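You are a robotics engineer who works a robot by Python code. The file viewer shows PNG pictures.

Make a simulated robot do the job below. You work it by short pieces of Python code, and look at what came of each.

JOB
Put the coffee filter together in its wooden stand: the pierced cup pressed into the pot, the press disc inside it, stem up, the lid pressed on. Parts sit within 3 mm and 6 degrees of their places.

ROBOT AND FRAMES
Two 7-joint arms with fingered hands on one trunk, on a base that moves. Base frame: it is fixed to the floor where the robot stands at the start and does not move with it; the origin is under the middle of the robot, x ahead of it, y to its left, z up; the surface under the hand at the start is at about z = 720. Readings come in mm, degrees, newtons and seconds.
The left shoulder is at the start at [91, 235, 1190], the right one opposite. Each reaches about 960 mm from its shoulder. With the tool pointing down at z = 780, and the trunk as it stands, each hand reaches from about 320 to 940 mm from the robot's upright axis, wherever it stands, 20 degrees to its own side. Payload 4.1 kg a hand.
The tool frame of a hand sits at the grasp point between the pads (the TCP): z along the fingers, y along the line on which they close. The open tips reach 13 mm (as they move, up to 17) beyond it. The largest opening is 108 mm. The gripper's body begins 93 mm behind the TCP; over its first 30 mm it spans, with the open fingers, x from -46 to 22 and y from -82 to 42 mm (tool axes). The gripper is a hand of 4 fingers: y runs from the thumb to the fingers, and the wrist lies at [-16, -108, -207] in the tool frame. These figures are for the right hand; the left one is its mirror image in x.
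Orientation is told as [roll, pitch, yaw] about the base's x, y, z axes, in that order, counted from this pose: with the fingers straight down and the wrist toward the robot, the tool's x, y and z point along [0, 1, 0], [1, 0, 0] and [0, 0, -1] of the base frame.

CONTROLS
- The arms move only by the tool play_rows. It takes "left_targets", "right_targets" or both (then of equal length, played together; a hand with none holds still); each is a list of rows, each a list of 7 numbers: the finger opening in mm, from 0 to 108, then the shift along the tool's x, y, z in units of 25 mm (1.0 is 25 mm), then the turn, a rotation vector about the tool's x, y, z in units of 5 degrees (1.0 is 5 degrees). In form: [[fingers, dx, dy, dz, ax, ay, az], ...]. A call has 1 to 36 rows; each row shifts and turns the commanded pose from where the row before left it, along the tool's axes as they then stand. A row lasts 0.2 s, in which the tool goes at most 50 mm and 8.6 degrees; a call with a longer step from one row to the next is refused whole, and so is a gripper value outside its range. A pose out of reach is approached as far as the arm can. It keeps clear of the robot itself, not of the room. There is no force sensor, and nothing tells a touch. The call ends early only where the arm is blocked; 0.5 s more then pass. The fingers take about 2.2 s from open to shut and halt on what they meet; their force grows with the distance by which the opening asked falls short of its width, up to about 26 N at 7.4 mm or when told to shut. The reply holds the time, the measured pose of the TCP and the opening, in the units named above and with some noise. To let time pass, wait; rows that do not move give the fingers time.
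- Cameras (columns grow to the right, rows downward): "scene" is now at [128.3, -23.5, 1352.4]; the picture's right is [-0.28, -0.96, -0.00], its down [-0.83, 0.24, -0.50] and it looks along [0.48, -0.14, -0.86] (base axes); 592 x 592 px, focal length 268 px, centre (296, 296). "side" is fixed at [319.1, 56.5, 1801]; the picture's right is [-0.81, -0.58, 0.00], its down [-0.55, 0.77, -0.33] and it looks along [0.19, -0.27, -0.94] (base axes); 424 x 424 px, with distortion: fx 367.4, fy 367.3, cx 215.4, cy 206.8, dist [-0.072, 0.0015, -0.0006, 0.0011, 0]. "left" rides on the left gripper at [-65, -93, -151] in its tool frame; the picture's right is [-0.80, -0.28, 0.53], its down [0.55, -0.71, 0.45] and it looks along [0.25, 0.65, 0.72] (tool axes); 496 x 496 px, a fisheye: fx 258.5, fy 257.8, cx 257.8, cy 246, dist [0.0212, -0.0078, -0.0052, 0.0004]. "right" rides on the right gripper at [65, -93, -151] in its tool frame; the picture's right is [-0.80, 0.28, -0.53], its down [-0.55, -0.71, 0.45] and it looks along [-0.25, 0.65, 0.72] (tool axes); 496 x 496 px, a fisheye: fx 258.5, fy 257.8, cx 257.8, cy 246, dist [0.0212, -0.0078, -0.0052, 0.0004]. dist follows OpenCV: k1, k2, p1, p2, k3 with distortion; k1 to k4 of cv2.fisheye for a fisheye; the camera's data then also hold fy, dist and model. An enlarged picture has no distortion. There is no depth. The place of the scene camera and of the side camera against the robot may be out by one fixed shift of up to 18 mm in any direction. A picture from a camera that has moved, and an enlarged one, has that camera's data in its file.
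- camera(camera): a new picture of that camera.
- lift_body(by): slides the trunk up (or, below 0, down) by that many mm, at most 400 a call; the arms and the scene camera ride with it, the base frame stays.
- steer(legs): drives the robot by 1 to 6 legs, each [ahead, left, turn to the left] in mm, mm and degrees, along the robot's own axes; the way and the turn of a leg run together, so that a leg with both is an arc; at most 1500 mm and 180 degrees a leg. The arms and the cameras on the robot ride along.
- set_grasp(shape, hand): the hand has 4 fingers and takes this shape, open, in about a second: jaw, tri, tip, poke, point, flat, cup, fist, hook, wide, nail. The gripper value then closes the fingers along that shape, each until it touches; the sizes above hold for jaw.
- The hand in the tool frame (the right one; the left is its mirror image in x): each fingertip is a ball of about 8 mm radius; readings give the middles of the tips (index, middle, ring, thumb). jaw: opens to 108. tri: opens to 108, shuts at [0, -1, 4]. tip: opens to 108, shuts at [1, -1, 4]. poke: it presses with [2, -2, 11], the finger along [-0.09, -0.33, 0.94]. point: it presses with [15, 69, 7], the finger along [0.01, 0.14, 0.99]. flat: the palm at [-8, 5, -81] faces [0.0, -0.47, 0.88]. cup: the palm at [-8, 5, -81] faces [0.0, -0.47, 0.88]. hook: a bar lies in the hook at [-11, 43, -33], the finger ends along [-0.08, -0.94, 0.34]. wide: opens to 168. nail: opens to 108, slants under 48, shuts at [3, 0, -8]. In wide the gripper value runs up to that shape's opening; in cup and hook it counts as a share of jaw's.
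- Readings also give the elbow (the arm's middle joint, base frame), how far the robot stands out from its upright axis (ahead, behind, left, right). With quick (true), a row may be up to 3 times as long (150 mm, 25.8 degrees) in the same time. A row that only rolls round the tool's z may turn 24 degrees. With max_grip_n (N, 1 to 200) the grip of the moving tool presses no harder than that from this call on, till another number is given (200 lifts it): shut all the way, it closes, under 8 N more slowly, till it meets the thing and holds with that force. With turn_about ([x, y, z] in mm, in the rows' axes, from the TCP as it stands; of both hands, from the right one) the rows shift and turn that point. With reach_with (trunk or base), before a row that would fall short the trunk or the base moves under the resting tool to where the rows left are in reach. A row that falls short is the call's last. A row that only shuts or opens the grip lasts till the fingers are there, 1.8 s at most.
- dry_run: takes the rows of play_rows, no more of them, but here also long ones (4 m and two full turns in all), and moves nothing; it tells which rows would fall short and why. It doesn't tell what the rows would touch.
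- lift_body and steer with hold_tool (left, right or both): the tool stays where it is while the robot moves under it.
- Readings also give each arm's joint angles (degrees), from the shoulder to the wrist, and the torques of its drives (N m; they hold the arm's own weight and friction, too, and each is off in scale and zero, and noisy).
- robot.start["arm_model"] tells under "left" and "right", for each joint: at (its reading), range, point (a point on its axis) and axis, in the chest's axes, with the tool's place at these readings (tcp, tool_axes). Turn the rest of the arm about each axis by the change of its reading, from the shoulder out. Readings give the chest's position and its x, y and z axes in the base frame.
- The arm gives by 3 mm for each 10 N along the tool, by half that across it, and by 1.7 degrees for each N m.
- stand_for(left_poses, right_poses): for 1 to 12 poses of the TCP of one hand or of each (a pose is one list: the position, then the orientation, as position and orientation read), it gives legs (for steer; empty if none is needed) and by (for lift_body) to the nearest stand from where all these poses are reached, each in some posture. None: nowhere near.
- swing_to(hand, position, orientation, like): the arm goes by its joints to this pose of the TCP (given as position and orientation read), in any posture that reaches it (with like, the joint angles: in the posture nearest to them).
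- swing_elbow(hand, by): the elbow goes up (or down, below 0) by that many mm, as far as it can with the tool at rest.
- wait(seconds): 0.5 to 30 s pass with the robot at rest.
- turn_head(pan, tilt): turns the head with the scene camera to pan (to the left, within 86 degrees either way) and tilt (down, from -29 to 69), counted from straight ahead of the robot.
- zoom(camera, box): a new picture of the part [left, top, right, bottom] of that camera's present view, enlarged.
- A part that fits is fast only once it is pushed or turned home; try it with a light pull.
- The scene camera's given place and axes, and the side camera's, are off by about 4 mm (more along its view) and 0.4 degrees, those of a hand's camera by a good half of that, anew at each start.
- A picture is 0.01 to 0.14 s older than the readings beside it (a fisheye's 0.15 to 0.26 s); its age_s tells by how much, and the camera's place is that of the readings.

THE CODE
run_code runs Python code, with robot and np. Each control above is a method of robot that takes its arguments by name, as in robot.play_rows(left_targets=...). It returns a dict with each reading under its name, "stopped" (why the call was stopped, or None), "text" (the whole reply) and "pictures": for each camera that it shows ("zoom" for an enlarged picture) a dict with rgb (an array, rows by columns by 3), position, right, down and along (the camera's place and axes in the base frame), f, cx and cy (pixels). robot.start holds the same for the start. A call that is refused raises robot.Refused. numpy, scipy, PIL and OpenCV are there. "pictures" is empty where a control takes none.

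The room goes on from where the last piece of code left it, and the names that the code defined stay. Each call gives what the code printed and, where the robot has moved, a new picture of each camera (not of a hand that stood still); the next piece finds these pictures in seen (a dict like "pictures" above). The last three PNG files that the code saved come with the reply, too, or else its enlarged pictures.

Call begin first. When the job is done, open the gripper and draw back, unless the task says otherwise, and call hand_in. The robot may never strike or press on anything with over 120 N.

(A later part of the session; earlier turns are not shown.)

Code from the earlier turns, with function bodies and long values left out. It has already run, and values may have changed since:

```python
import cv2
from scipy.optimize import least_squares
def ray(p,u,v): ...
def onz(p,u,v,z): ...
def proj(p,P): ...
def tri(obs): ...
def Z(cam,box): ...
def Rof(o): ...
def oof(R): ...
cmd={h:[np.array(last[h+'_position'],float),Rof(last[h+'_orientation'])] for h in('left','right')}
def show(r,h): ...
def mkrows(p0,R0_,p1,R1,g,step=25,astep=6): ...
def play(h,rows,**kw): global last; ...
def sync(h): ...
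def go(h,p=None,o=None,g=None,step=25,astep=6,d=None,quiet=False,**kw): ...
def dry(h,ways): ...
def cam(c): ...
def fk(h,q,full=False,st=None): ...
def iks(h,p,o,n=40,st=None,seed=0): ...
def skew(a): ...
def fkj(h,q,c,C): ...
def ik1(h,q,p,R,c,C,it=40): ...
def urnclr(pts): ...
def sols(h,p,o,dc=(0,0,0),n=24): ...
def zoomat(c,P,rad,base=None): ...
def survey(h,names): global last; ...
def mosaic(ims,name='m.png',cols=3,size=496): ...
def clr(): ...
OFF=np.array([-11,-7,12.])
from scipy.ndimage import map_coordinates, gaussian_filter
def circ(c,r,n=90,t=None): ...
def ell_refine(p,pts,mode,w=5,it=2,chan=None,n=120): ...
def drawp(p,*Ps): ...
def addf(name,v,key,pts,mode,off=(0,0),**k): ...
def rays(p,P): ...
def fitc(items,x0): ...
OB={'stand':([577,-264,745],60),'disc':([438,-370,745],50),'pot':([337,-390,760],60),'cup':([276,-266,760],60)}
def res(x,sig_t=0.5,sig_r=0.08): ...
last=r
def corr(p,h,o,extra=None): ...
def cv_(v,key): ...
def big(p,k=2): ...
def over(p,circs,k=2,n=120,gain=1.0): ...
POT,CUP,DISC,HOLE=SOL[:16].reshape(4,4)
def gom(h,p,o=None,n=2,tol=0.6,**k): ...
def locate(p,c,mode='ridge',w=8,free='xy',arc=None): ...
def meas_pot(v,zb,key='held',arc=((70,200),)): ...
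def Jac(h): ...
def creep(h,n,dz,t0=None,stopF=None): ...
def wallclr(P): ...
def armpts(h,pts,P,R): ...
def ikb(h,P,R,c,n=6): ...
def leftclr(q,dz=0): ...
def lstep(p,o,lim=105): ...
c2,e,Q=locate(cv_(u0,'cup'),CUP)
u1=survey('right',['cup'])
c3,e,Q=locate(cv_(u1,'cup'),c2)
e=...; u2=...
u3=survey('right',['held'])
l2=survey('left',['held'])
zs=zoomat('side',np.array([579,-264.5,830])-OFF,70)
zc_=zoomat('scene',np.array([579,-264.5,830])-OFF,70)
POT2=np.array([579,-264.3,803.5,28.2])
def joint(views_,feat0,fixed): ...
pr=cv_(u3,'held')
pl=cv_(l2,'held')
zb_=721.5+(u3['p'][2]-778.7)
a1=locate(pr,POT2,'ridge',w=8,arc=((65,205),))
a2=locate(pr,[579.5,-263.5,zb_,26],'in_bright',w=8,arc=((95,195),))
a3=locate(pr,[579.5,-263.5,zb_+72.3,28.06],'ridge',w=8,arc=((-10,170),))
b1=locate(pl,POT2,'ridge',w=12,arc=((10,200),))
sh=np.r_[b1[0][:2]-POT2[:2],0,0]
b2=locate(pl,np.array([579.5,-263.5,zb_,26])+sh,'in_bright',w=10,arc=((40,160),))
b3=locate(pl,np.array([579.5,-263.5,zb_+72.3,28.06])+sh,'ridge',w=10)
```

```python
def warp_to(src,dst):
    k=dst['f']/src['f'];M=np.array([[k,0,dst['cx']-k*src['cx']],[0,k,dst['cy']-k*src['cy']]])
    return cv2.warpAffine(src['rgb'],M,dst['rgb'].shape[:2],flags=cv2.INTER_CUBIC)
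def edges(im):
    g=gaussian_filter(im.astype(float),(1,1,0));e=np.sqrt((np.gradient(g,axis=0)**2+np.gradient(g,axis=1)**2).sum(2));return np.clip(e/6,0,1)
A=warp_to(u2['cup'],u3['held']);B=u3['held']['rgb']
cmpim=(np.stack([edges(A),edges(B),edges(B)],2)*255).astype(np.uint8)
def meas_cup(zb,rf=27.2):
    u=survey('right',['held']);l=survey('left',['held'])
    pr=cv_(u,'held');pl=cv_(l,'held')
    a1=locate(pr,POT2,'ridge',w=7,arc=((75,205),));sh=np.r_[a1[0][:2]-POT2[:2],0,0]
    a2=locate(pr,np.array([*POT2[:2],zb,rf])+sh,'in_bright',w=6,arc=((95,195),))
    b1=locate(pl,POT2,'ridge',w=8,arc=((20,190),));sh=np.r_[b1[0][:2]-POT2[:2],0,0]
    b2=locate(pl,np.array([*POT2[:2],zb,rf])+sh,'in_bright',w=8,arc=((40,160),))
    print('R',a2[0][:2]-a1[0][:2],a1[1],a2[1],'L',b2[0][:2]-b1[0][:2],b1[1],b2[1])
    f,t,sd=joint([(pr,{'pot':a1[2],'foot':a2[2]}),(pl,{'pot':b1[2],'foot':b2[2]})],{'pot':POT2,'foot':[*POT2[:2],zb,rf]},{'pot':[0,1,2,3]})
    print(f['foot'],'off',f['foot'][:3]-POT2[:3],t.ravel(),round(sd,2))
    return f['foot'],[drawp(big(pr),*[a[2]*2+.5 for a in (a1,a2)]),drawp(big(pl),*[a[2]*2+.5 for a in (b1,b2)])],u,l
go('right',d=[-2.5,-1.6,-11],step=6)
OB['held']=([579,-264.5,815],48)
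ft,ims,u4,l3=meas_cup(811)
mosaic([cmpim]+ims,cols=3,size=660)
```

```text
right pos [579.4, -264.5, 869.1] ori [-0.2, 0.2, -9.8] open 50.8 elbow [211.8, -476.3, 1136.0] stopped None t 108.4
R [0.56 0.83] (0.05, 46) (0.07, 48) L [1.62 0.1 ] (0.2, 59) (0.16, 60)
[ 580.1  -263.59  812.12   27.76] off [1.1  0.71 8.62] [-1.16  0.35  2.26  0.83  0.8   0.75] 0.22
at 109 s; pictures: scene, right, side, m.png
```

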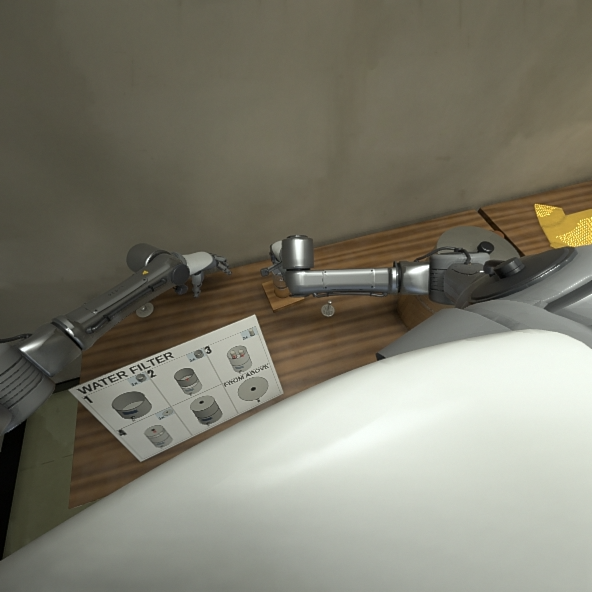

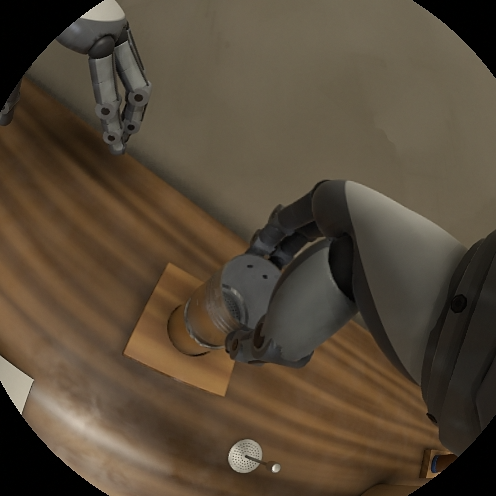

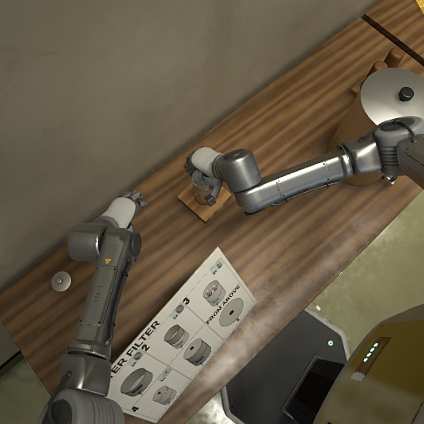

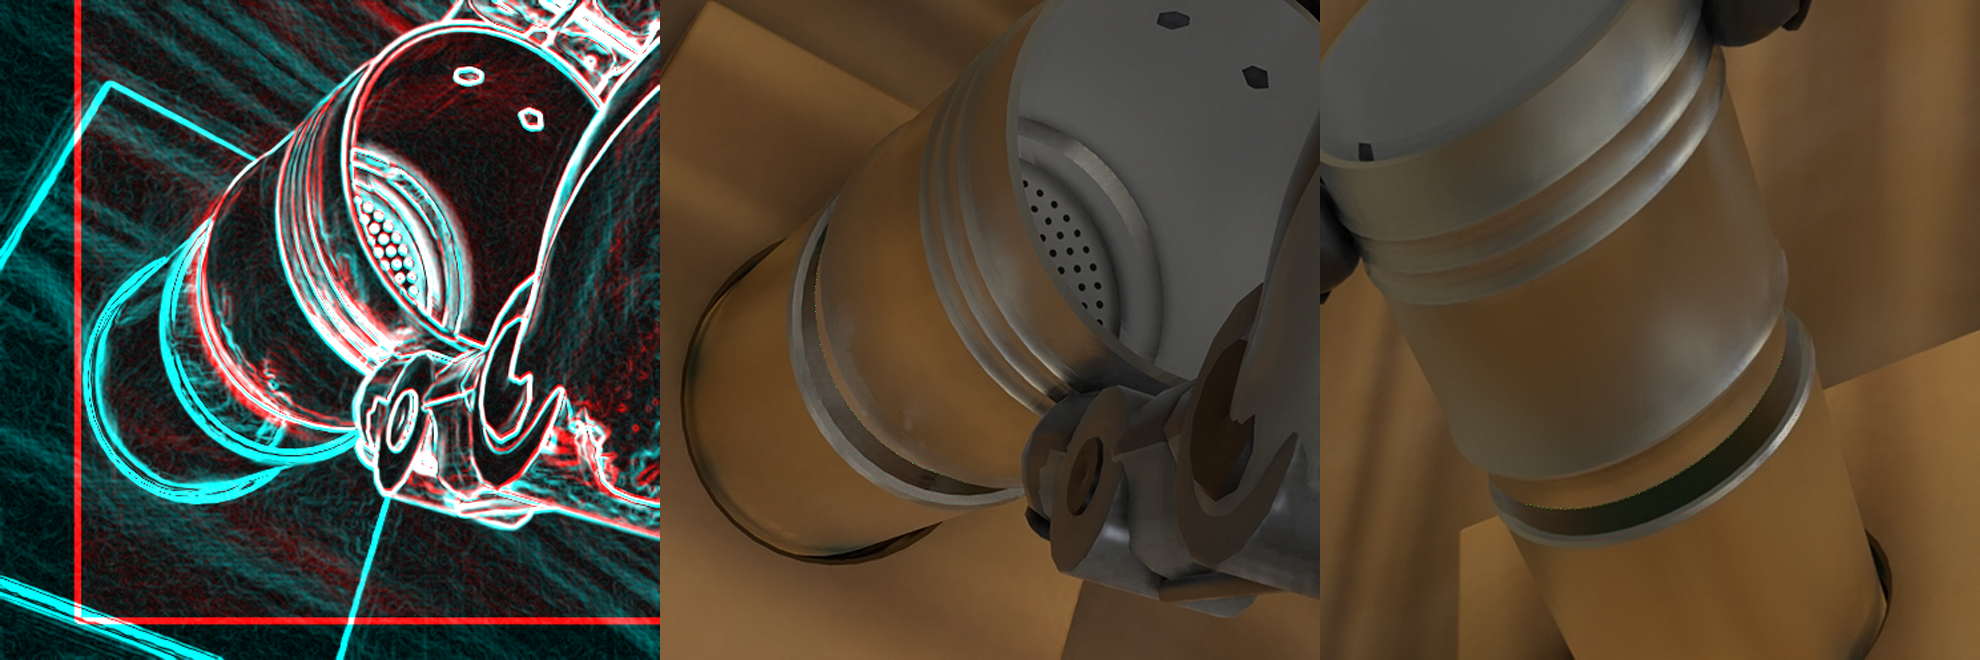

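```python
go('right',d=[-1.1,-0.6,-4.5],step=5)
OB['held']=([579,-264.5,810],42)
ft,ims,u5,l4=meas_cup(806.8)
mosaic(ims,cols=2,size=900)
```

```text
right pos [577.3, -264.4, 864.2] ori [-0.2, 0.1, -9.8] open 50.8 elbow [211.3, -476.3, 1131.0] stopped None t 110.9
R [0.38 0.6 ] (0.19, 44) (0.05, 47) L [ 0.34 -0.13] (0.2, 72) (0.14, 60)
[ 579.04 -263.21  807.46   26.82] off [0.04 1.09 3.96] [-0.38  0.24  0.23  1.06 -0.41 -0.41] 0.16
at 112 s; pictures: scene, right, side, m.png
```

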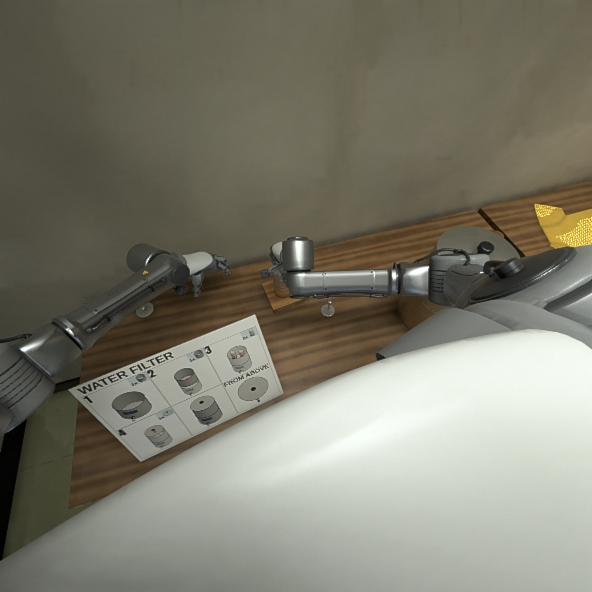

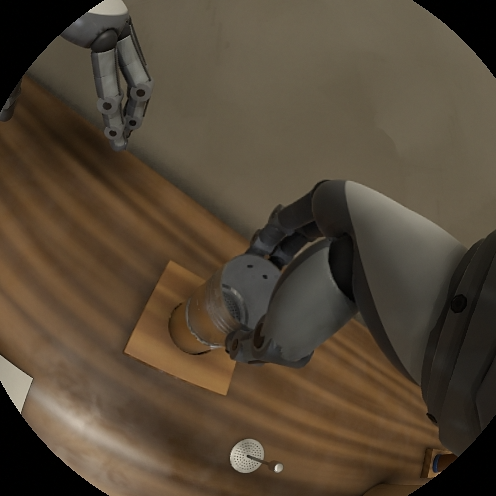

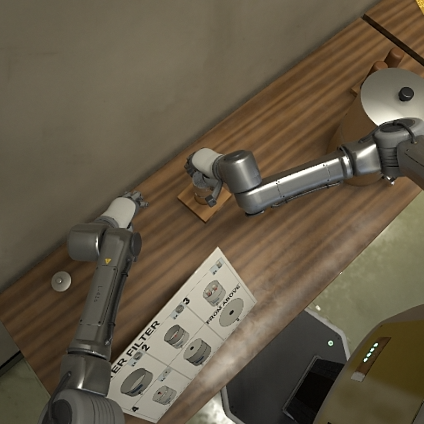

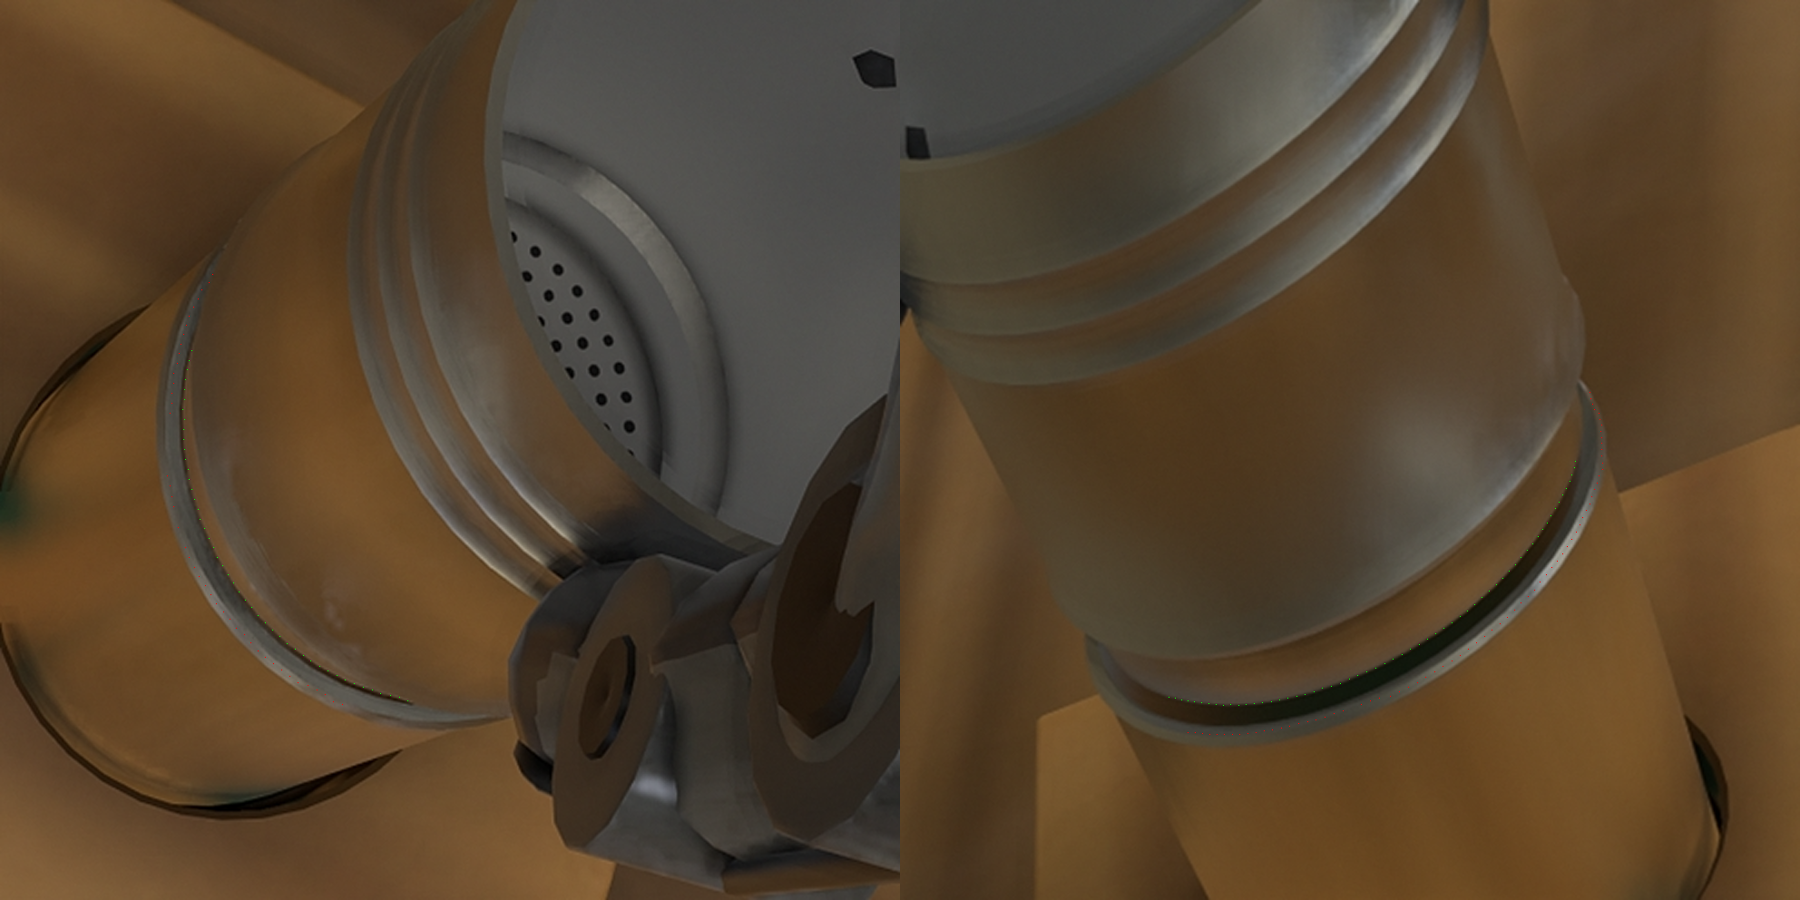

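```python
go('right',d=[-0.2,-0.7,-1],step=5)
t0=np.mean([robot.wait(seconds=0.5)['right_joint torques'] for _ in range(3)],0)
creep('right',7,-1.5,t0=t0,stopF=9)
u6=survey('right',['held']);l5=survey('left',['held']);print(last['right_fingertips'])
mosaic([u6['held'],l5['held']],cols=2,size=900)
```

```text
right pos [577.2, -265.1, 864.2] ori [-0.2, 0.1, -9.8] open 51.1 elbow [211.4, -476.5, 1132.2] stopped None t 112.6
cmd z 862.0 [577.4, -267.9, 864.7] [-0.2, 0.1, -9.8] F [ 0.4  0.4 -0.4] tq [13.1   8.73  8.12  6.56 -1.47  0.35 -0.05] open 50.9
cmd z 860.5 [579.3, -265.8, 862.6] [-0.2, 0.1, -9.8] F [-0.  -0.3 -0. ] tq [13.16  9.29  7.89  6.43 -1.53  0.17  0.04] open 50.9
cmd z 859.0 [577.1, -266.6, 860.6] [-0.2, 0.1, -9.8] F [ 1.1  0.4 -1.5] tq [13.25  8.49  7.28  6.21 -1.53  0.35 -0.02] open 50.7
cmd z 857.5 [576.8, -266.2, 857.4] [-0.2, 0.1, -9.8] F [-0.6  0.3  0.3] tq [13.38  8.08  7.78  6.69 -1.46  0.23 -0.01] open 50.9
cmd z 856.0 [576.7, -266.7, 856.2] [-0.2, 0.1, -9.8] F [-0.3 -0.1 -0.3] tq [13.    8.26  7.73  6.38 -1.47  0.15  0.01] open 50.9
cmd z 854.5 [577.3, -266.2, 855.7] [-0.2, 0.1, -9.8] F [ 1.   0.2 -1.6] tq [13.46  8.29  7.64  6.11 -1.41  0.29 -0.05] open 50.9
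cmd z 853.0 [576.1, -266.0, 854.4] [-0.2, 0.1, -9.8] F [-0.1  0.2 -0.2] tq [13.08  8.45  7.92  6.53 -1.46  0.24  0.02] open 50.9
[[10.4, 34.2, 3.8], [-8.1, 32.8, 4.8], [-27.9, -4.1, -71.0], [-3.4, -33.9, 2.6]]
at 120 s; pictures: scene, right, side, m.png
```

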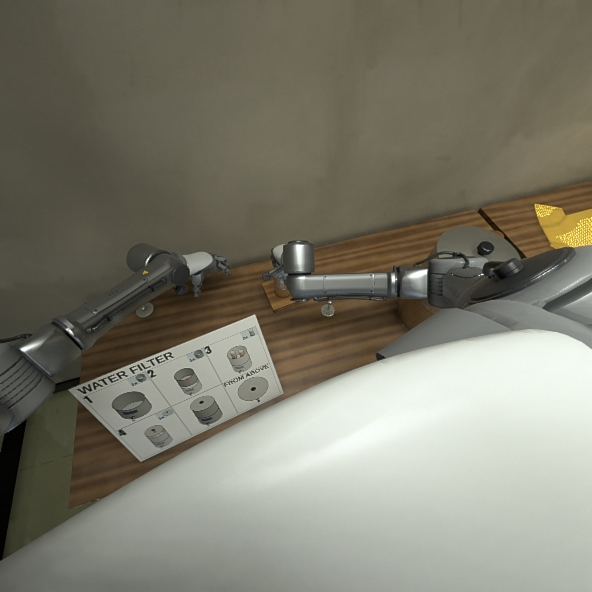

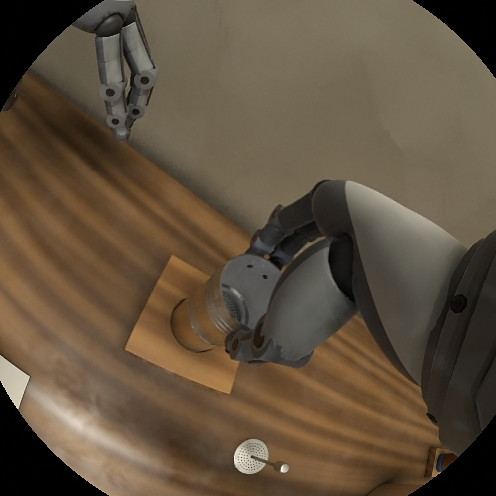

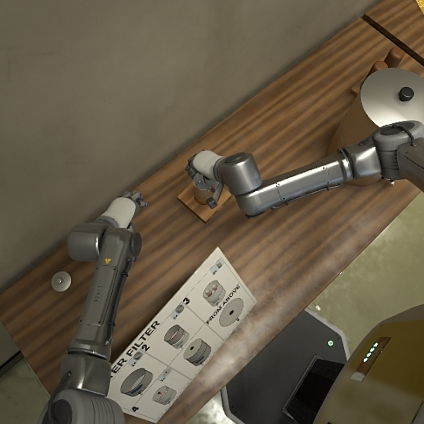

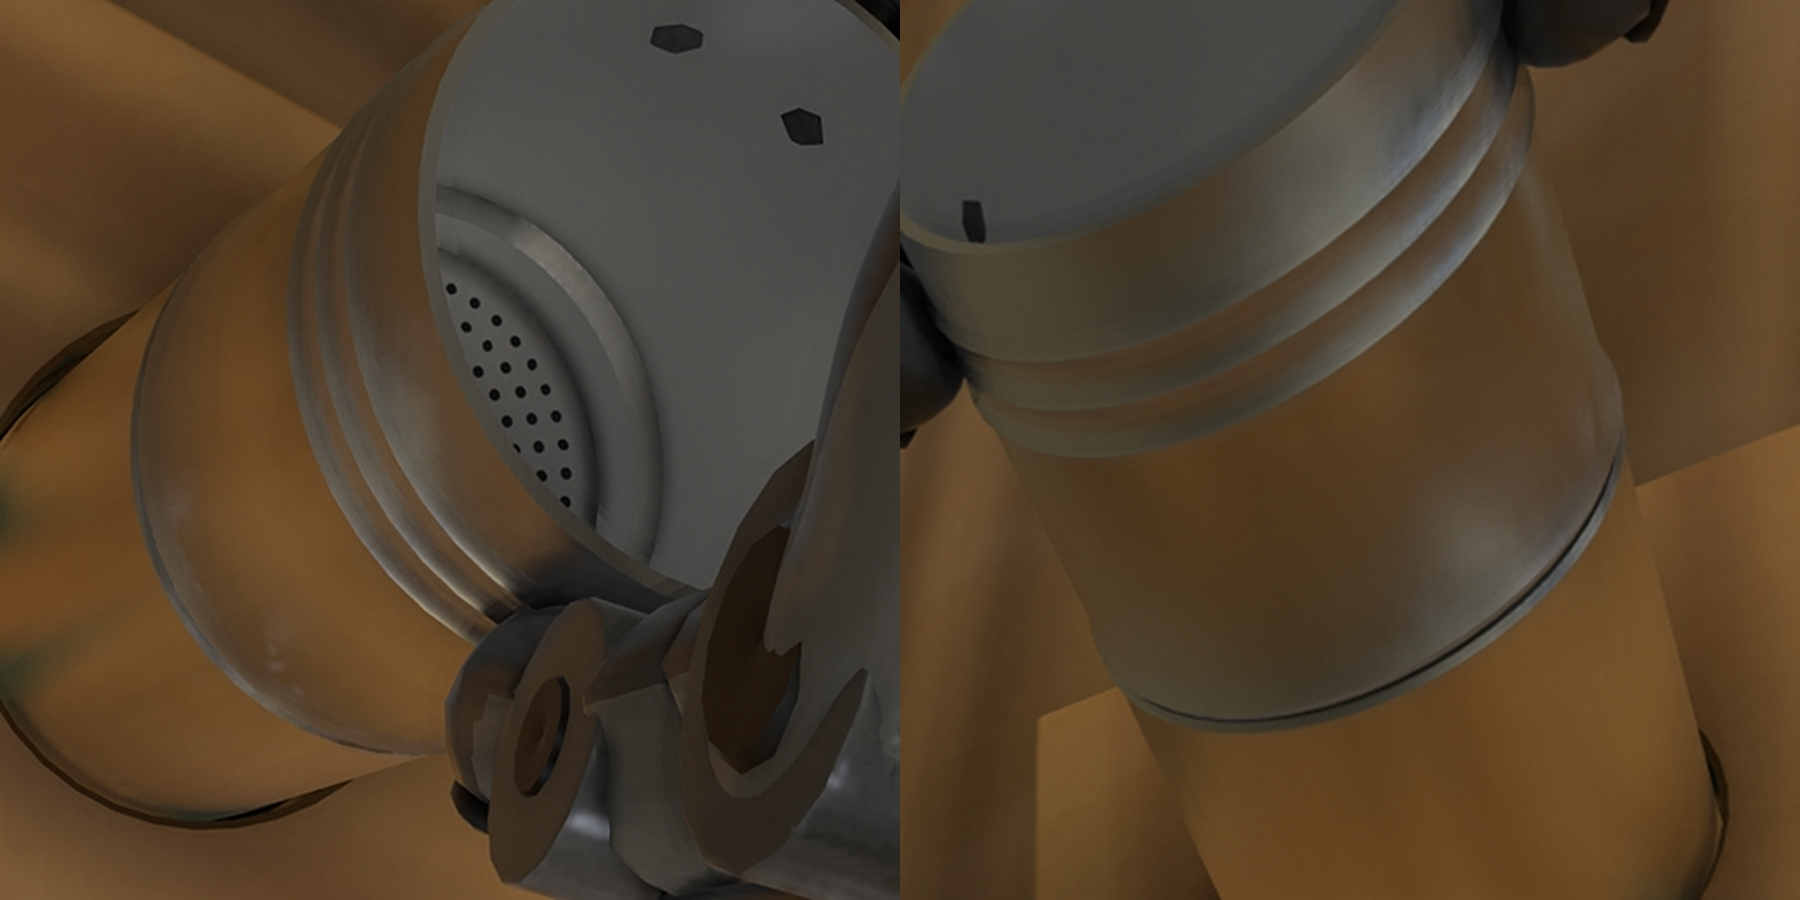

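```python
go('right',g=0,max_grip_n=26)
imsL=[l5['held']]
for k in range(3):
    creep('right',3,-1.5,t0=t0,stopF=22)
    l=survey('left',['held']);imsL.append(l['held']);print(last['right_fingertips'])
    J=Jac('right');W=np.diag([1,1,1.5,2,6,10,10.]);f=np.linalg.lstsq(W@J.T,W@(np.array(last['right_joint torques'])-t0),rcond=None)[0]
    if abs(f[2])>20: break
mosaic(imsL,cols=2,size=800)
```

```text
right pos [576.1, -266.0, 854.4] ori [-0.2, 0.1, -9.8] open 48.0 elbow [206.6, -474.2, 1133.0] stopped None t 120.7
cmd z 851.5 [576.6, -265.5, 853.4] [-0.1, -0.1, -9.9] F [-2.1  0.8 -2. ] tq [11.32  7.94  6.48  6.39 -0.9   0.16 -0.02] open 46.9
cmd z 850.0 [577.1, -265.9, 853.3] [-0.1, -0.1, -9.9] F [-0.7  0.6 -5.5] tq [10.88  8.33  5.27  5.31 -0.66  0.09 -0.01] open 47.0
cmd z 848.5 [576.5, -266.5, 852.6] [-0.1, -0.1, -9.9] F [-0.8  1.1 -9.5] tq [ 9.3   7.1   3.98  4.4  -0.06  0.03 -0.13] open 47.2
[[10.4, 34.2, 3.8], [-8.1, 32.8, 4.8], [-27.9, -4.1, -71.0], [-3.4, -33.9, 2.6]]
cmd z 847.0 [576.7, -266.6, 852.3] [0.0, -0.1, -9.9] F [-2.4 -0.4 -9.8] tq [ 7.8   8.26  4.02  3.79  0.19 -0.43 -0.15] open 47.2
cmd z 845.5 [579.2, -266.0, 851.7] [-0.1, -0.2, -9.9] F [  0.    1.7 -15.2] tq [ 7.37  6.13  2.65  3.14  0.71  0.   -0.12] open 47.3
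cmd z 844.0 [579.4, -265.7, 851.4] [-0.2, -0.2, -9.7] F [  1.6   1.9 -17.1] tq [ 7.24  5.4   2.34  2.63  0.7   0.08 -0.06] open 47.7
[[10.1, 33.4, 3.7], [-8.1, 32.8, 4.8], [-27.9, -4.1, -71.0], [-3.4, -33.9, 2.6]]
cmd z 842.5 [578.7, -267.1, 850.7] [-0.1, -0.3, -9.7] F [  1.1   1.3 -19.4] tq [ 5.58  5.98  1.57  1.81  1.09 -0.19 -0.05] open 47.7
cmd z 841.0 [579.1, -267.1, 850.3] [0.3, -0.3, -9.9] F [  1.5   1.9 -21.1] tq [ 4.5   5.08  0.82  1.52  1.16 -0.11 -0.05] open 47.5
cmd z 839.5 [578.1, -265.9, 850.1] [0.1, -0.4, -10.0] F [  0.8   2.7 -22.3] tq [ 3.78  4.81  0.05  1.55  1.51 -0.02 -0.1 ] open 47.5
[[10.1, 33.4, 3.7], [-9.1, 31.6, 3.0], [-27.9, -4.1, -71.0], [-3.4, -33.9, 2.6]]
at 129 s; pictures: scene, right, side, m.png
```

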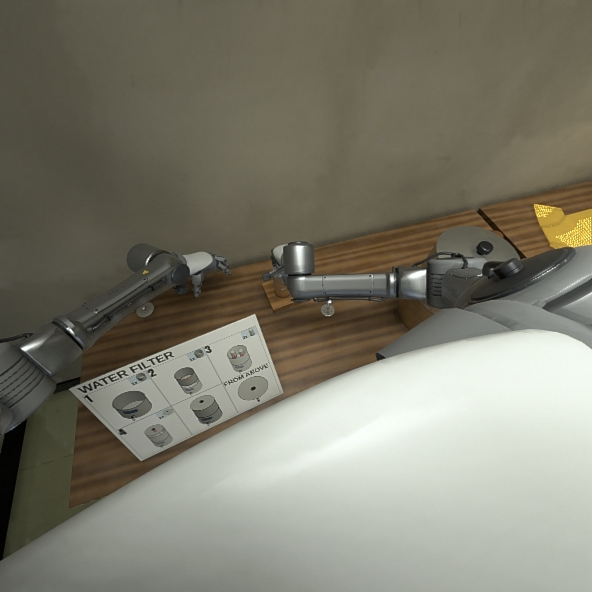

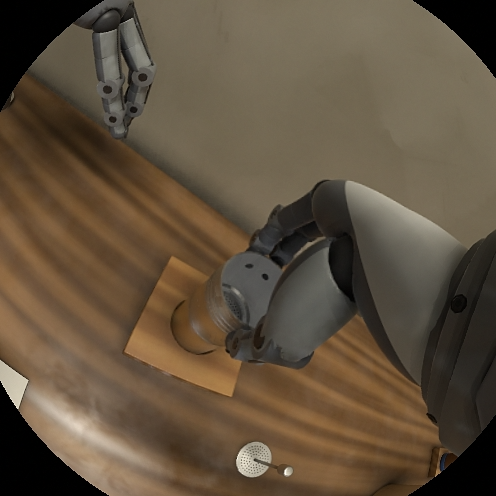

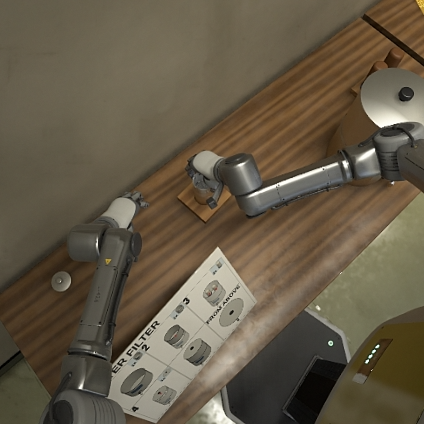

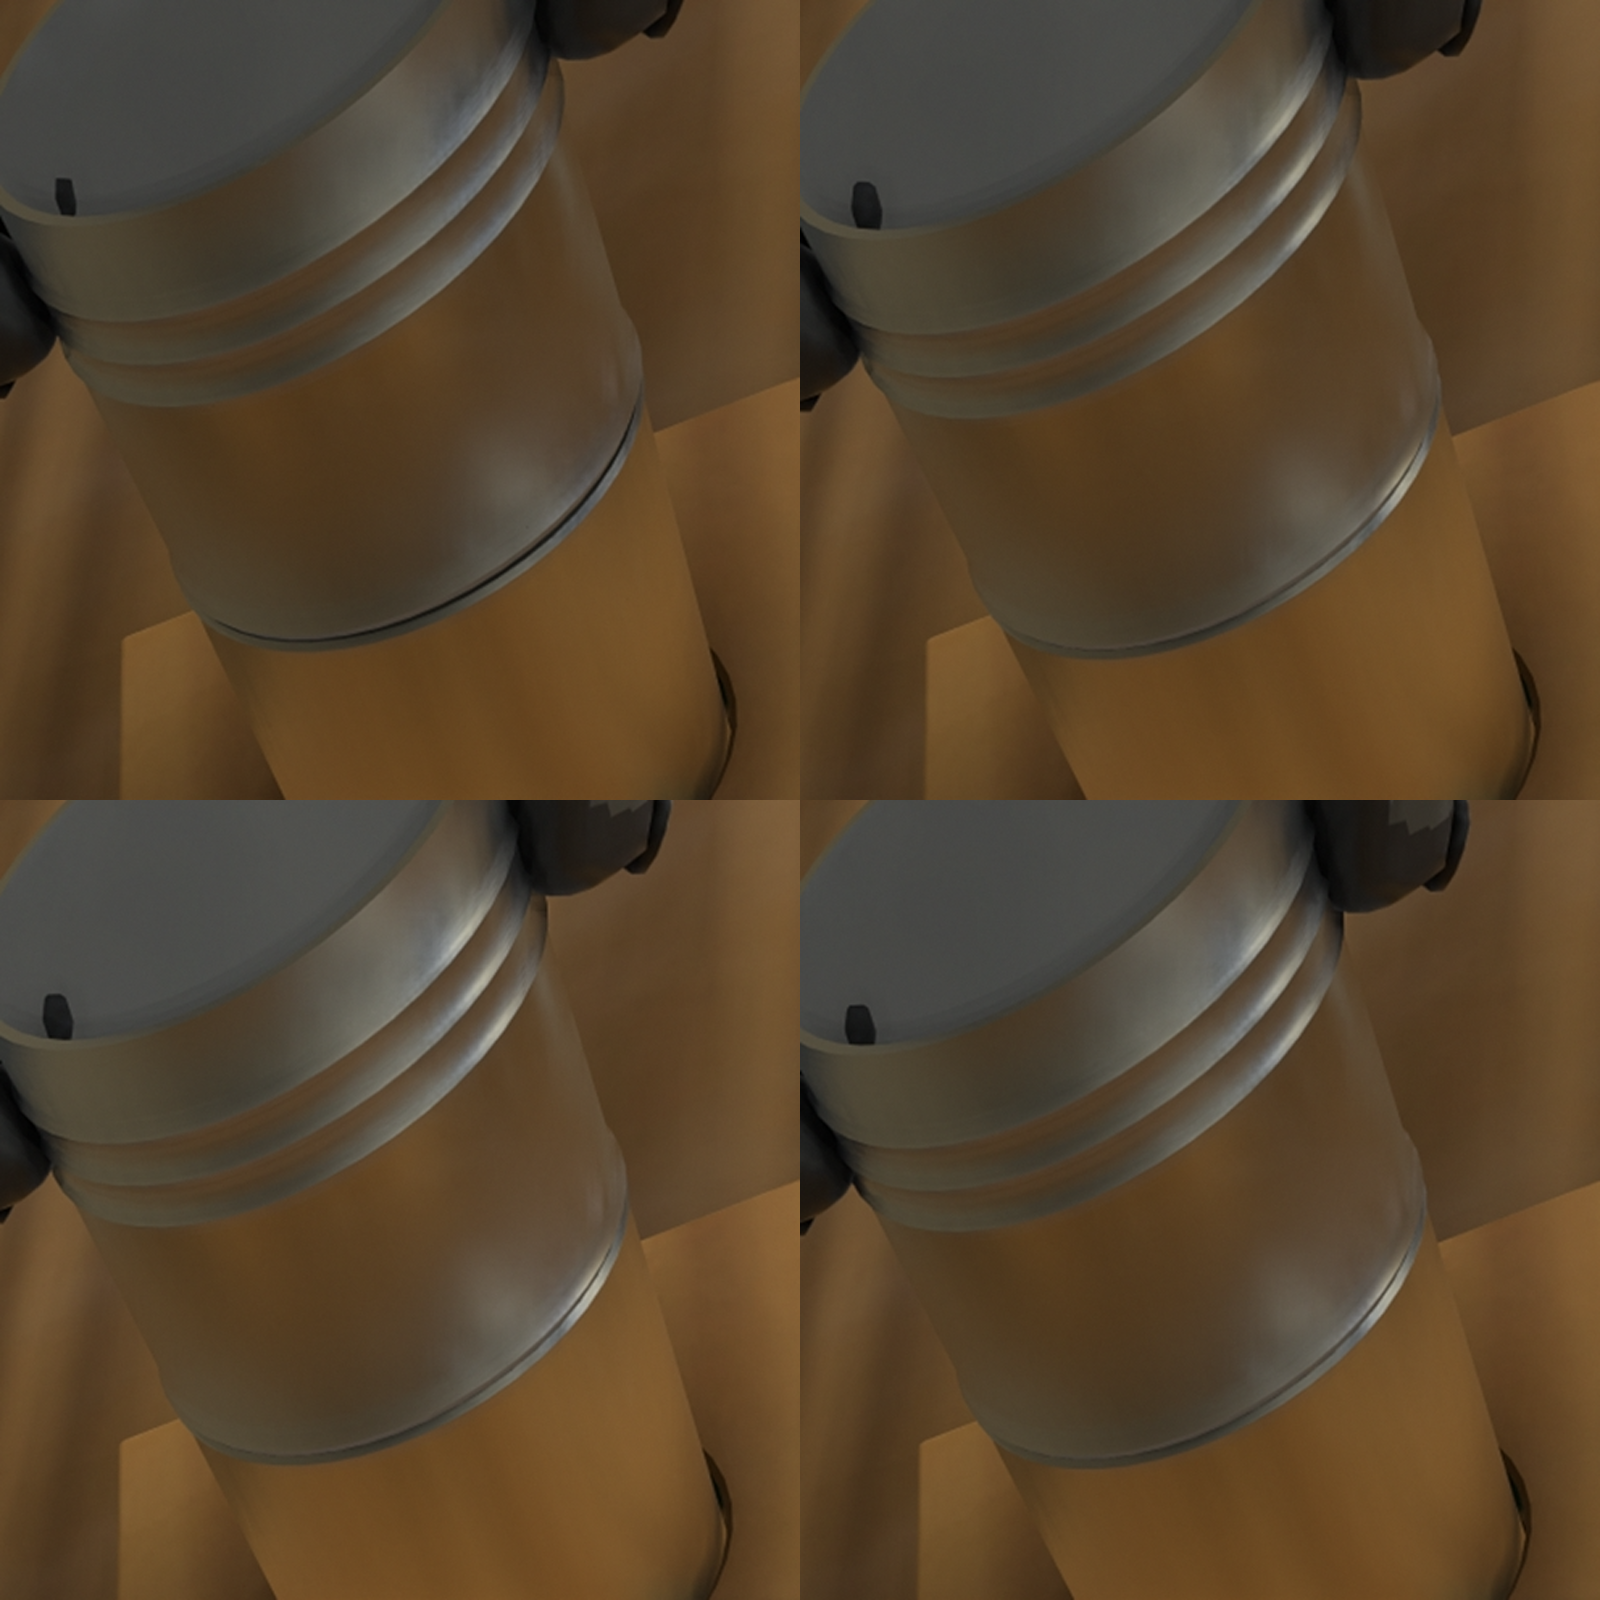

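```python
OB['held2']=([579,-264.5,795],65)
go('right',[*cmd['right'][0][:2],850],step=4)
la=survey('left',['held2'])
creep('right',4,1.5,t0=t0)
lb=survey('left',['held2'])
A=la['held2']['rgb'];B=warp_to(lb['held2'],la['held2'])
cmpim=(np.stack([edges(A),edges(B),edges(B)],2)*255).astype(np.uint8)
mosaic([la['held2'],lb['held2'],cmpim],cols=3,size=660)
```

```text
right pos [577.4, -267.9, 852.0] ori [0.1, -0.1, -10.3] open 47.1 elbow [208.5, -473.0, 1128.9] stopped None t 129.7
cmd z 851.5 [576.9, -267.8, 852.0] [0.1, -0.1, -10.3] F [-0.8  0.5 -3.2] tq [12.    7.82  6.24  5.84 -0.95  0.13 -0.09] open 47.1
cmd z 853.0 [578.8, -265.9, 851.8] [0.1, 0.2, -10.2] F [ 0.3  0.4 -0. ] tq [14.02  8.92  8.07  6.67 -1.46  0.36 -0.11] open 47.1
cmd z 854.5 [577.4, -266.9, 853.9] [0.1, 0.2, -10.2] F [ 1.4 -0.3 -1.2] tq [14.41  8.58  8.18  5.99 -1.49  0.24 -0.16] open 47.1
cmd z 856.0 [576.2, -266.3, 855.7] [0.1, 0.2, -10.2] F [-0.5 -0.1  0.9] tq [14.86  9.11  7.91  6.74 -1.47  0.18 -0.02] open 47.1
at 134 s; pictures: scene, right, side, m.png
```

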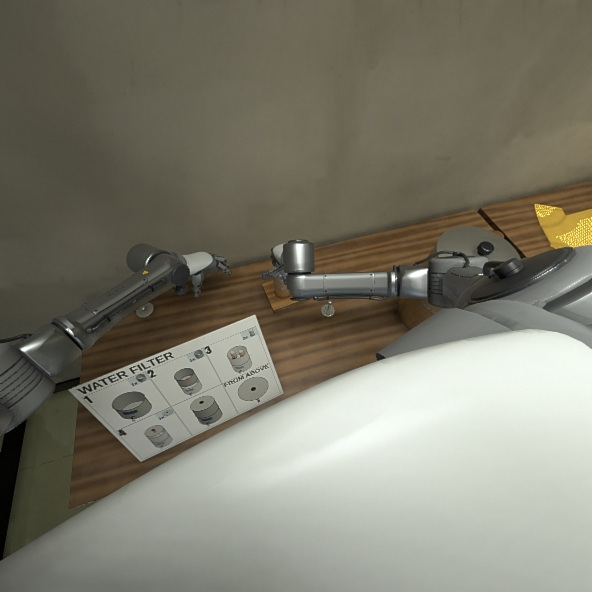

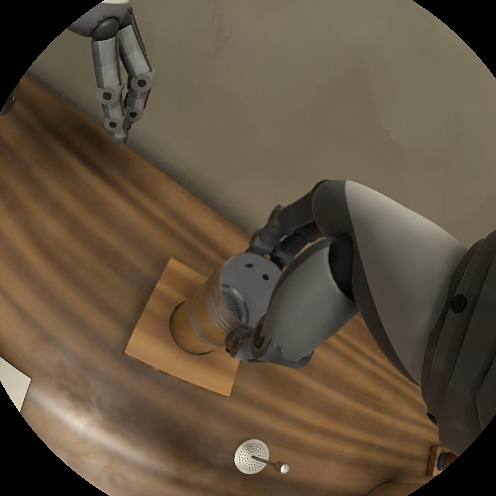

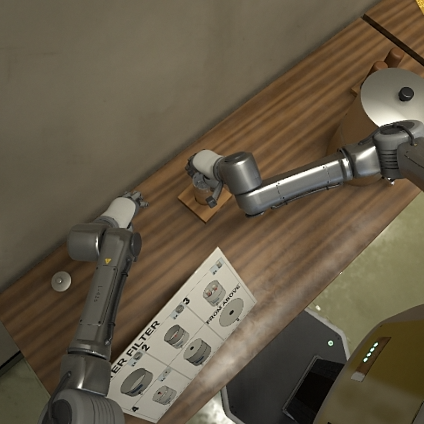

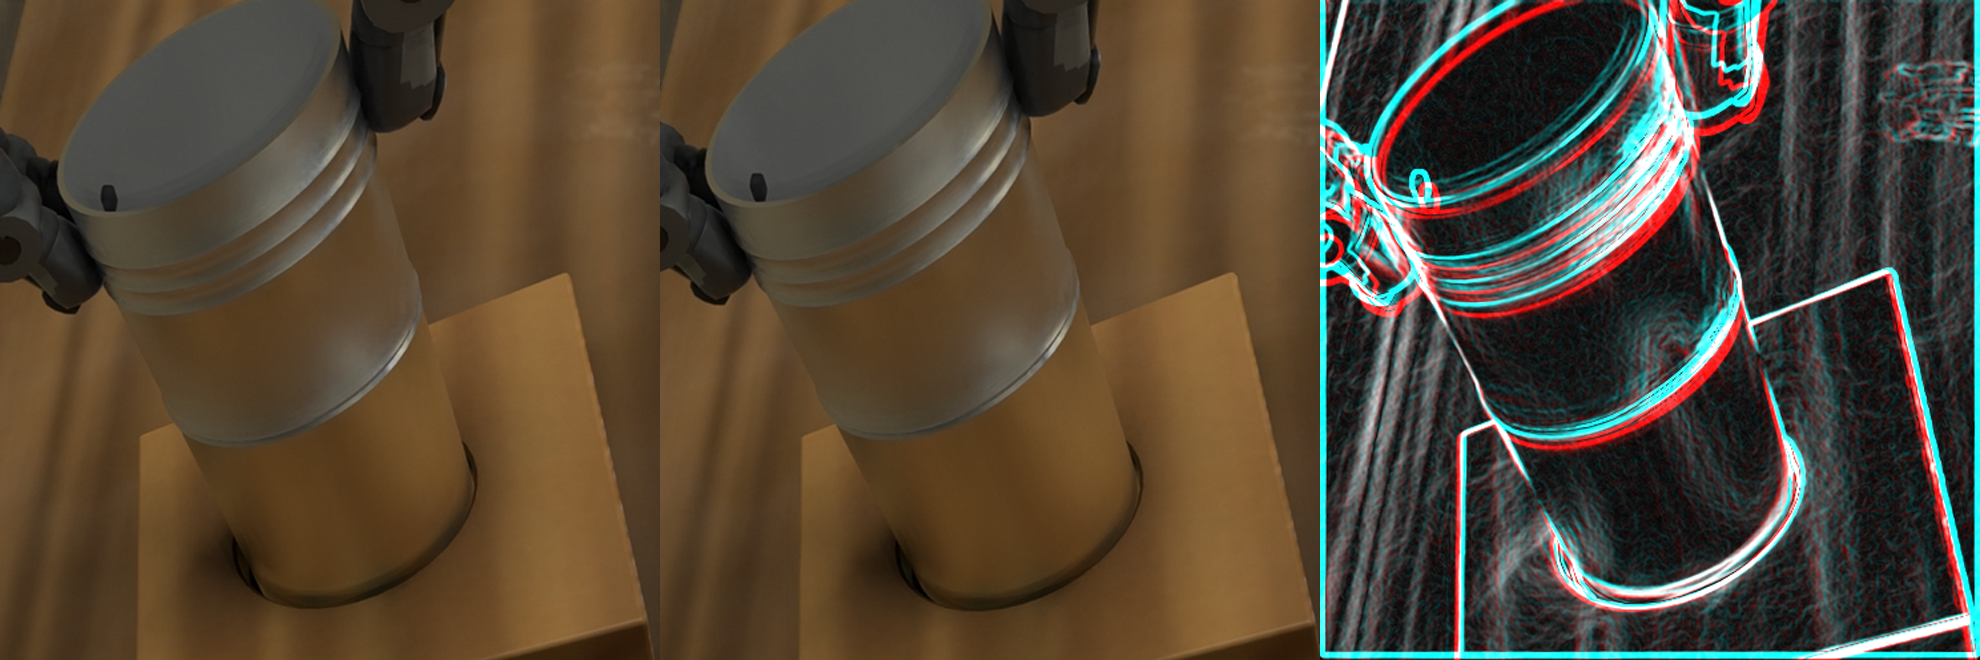

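```python
creep('right',3,-2,t0=t0)
go('right',d=[0,0,1.5],quiet=True)
go('right',g=0,max_grip_n=8,quiet=True)
go('right',g=60,quiet=True)
go('right',g=88)
go('right',d=[0,0,60],step=15)
OB['top']=([579,-264.5,845],60)
CUP2=np.array([579,-264.5,866,28.06])
x1=survey('right',['top']);l6=survey('left',['top'])
go('right',[550,-290,950],[0,0,-10])
x2=survey('right',['top'])
go('right',[440,-340,930],[0,0,-10])
x3=survey('right',['top','disc'])
vs=[]
for w in (x1,x2,x3,l6):
    p=cv_(w,'top');c_,e,Q=locate(p,CUP2,w=12);c_2,e2,Q=locate(p,c_,free='xyz');print(c_,e,c_2,e2);vs.append((p,{'rim':Q}))
f,t,sd=joint(vs,{'rim':CUP2},{'rim':[3]});print(f,t,sd);CUP2=f['rim']
print('disc',locate(cv_(x3,'disc'),DISC,'in_bright')[:2])
mosaic([over(cv_(w,'top'),[CUP2],gain=1.3) for w in (x1,x2,x3,l6)],cols=2,size=800)
```

```text
cmd z 854.0 [578.7, -266.2, 853.3] [0.1, 0.2, -10.2] F [-0.2  0.3  0.5] tq [13.97  8.81  7.87  6.77 -1.51  0.29 -0.07] open 46.9
cmd z 852.0 [577.2, -267.0, 852.3] [0.1, 0.2, -10.2] F [-0.7  0.7 -0.5] tq [12.36  8.04  7.15  6.66 -1.39  0.3  -0.02] open 47.2
cmd z 850.0 [577.2, -267.4, 852.0] [0.1, 0.1, -10.2] F [ 0.3  0.1 -3.2] tq [12.52  8.28  6.83  5.63 -1.09  0.12 -0.04] open 47.6
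right pos [576.5, -266.1, 851.0] ori [0.1, 0.3, -10.2] open 89.2 elbow [210.4, -472.8, 1132.0] stopped None t 139.4
right pos [575.0, -265.3, 915.0] ori [0.1, 0.2, -10.2] open 89.2 elbow [215.7, -492.6, 1152.0] stopped None t 140.6
right pos [550.8, -287.7, 950.2] ori [0.2, 0.2, -10.2] open 89.2 elbow [199.5, -520.8, 1178.5] stopped None t 142.6
right pos [441.4, -340.6, 929.2] ori [0.1, 0.2, -10.2] open 89.3 elbow [95.0, -567.5, 1206.2] stopped None t 145.1
[ 577.94 -264.61  866.     28.06] (0.09, 106) [ 577.92 -264.6   866.03   28.06] (0.09, 106)
[ 575.84 -264.66  866.     28.06] (0.06, 120) [ 575.45 -264.45  866.9    28.06] (0.07, 120)
[ 575.91 -263.59  866.     28.06] (0.12, 105) [ 576.05 -263.6   865.86   28.06] (0.12, 105)
[ 576.05 -264.02  866.     28.06] (0.21, 81) [ 576.03 -263.75  866.17   28.06] (0.2, 78)
{'rim': array([ 576.26, -264.13,  866.2 ,   28.06])} [[-1.65  0.46  0.15]
 [ 0.8   0.32 -0.67]
 [ 0.19 -0.54  0.36]
 [ 0.22 -0.26  0.11]] 0.1213436502471307
disc (array([ 439.83, -370.5 ,  723.47,   23.74]), (0.07, 111))
at 146 s; pictures: scene, right, side, m.png
```

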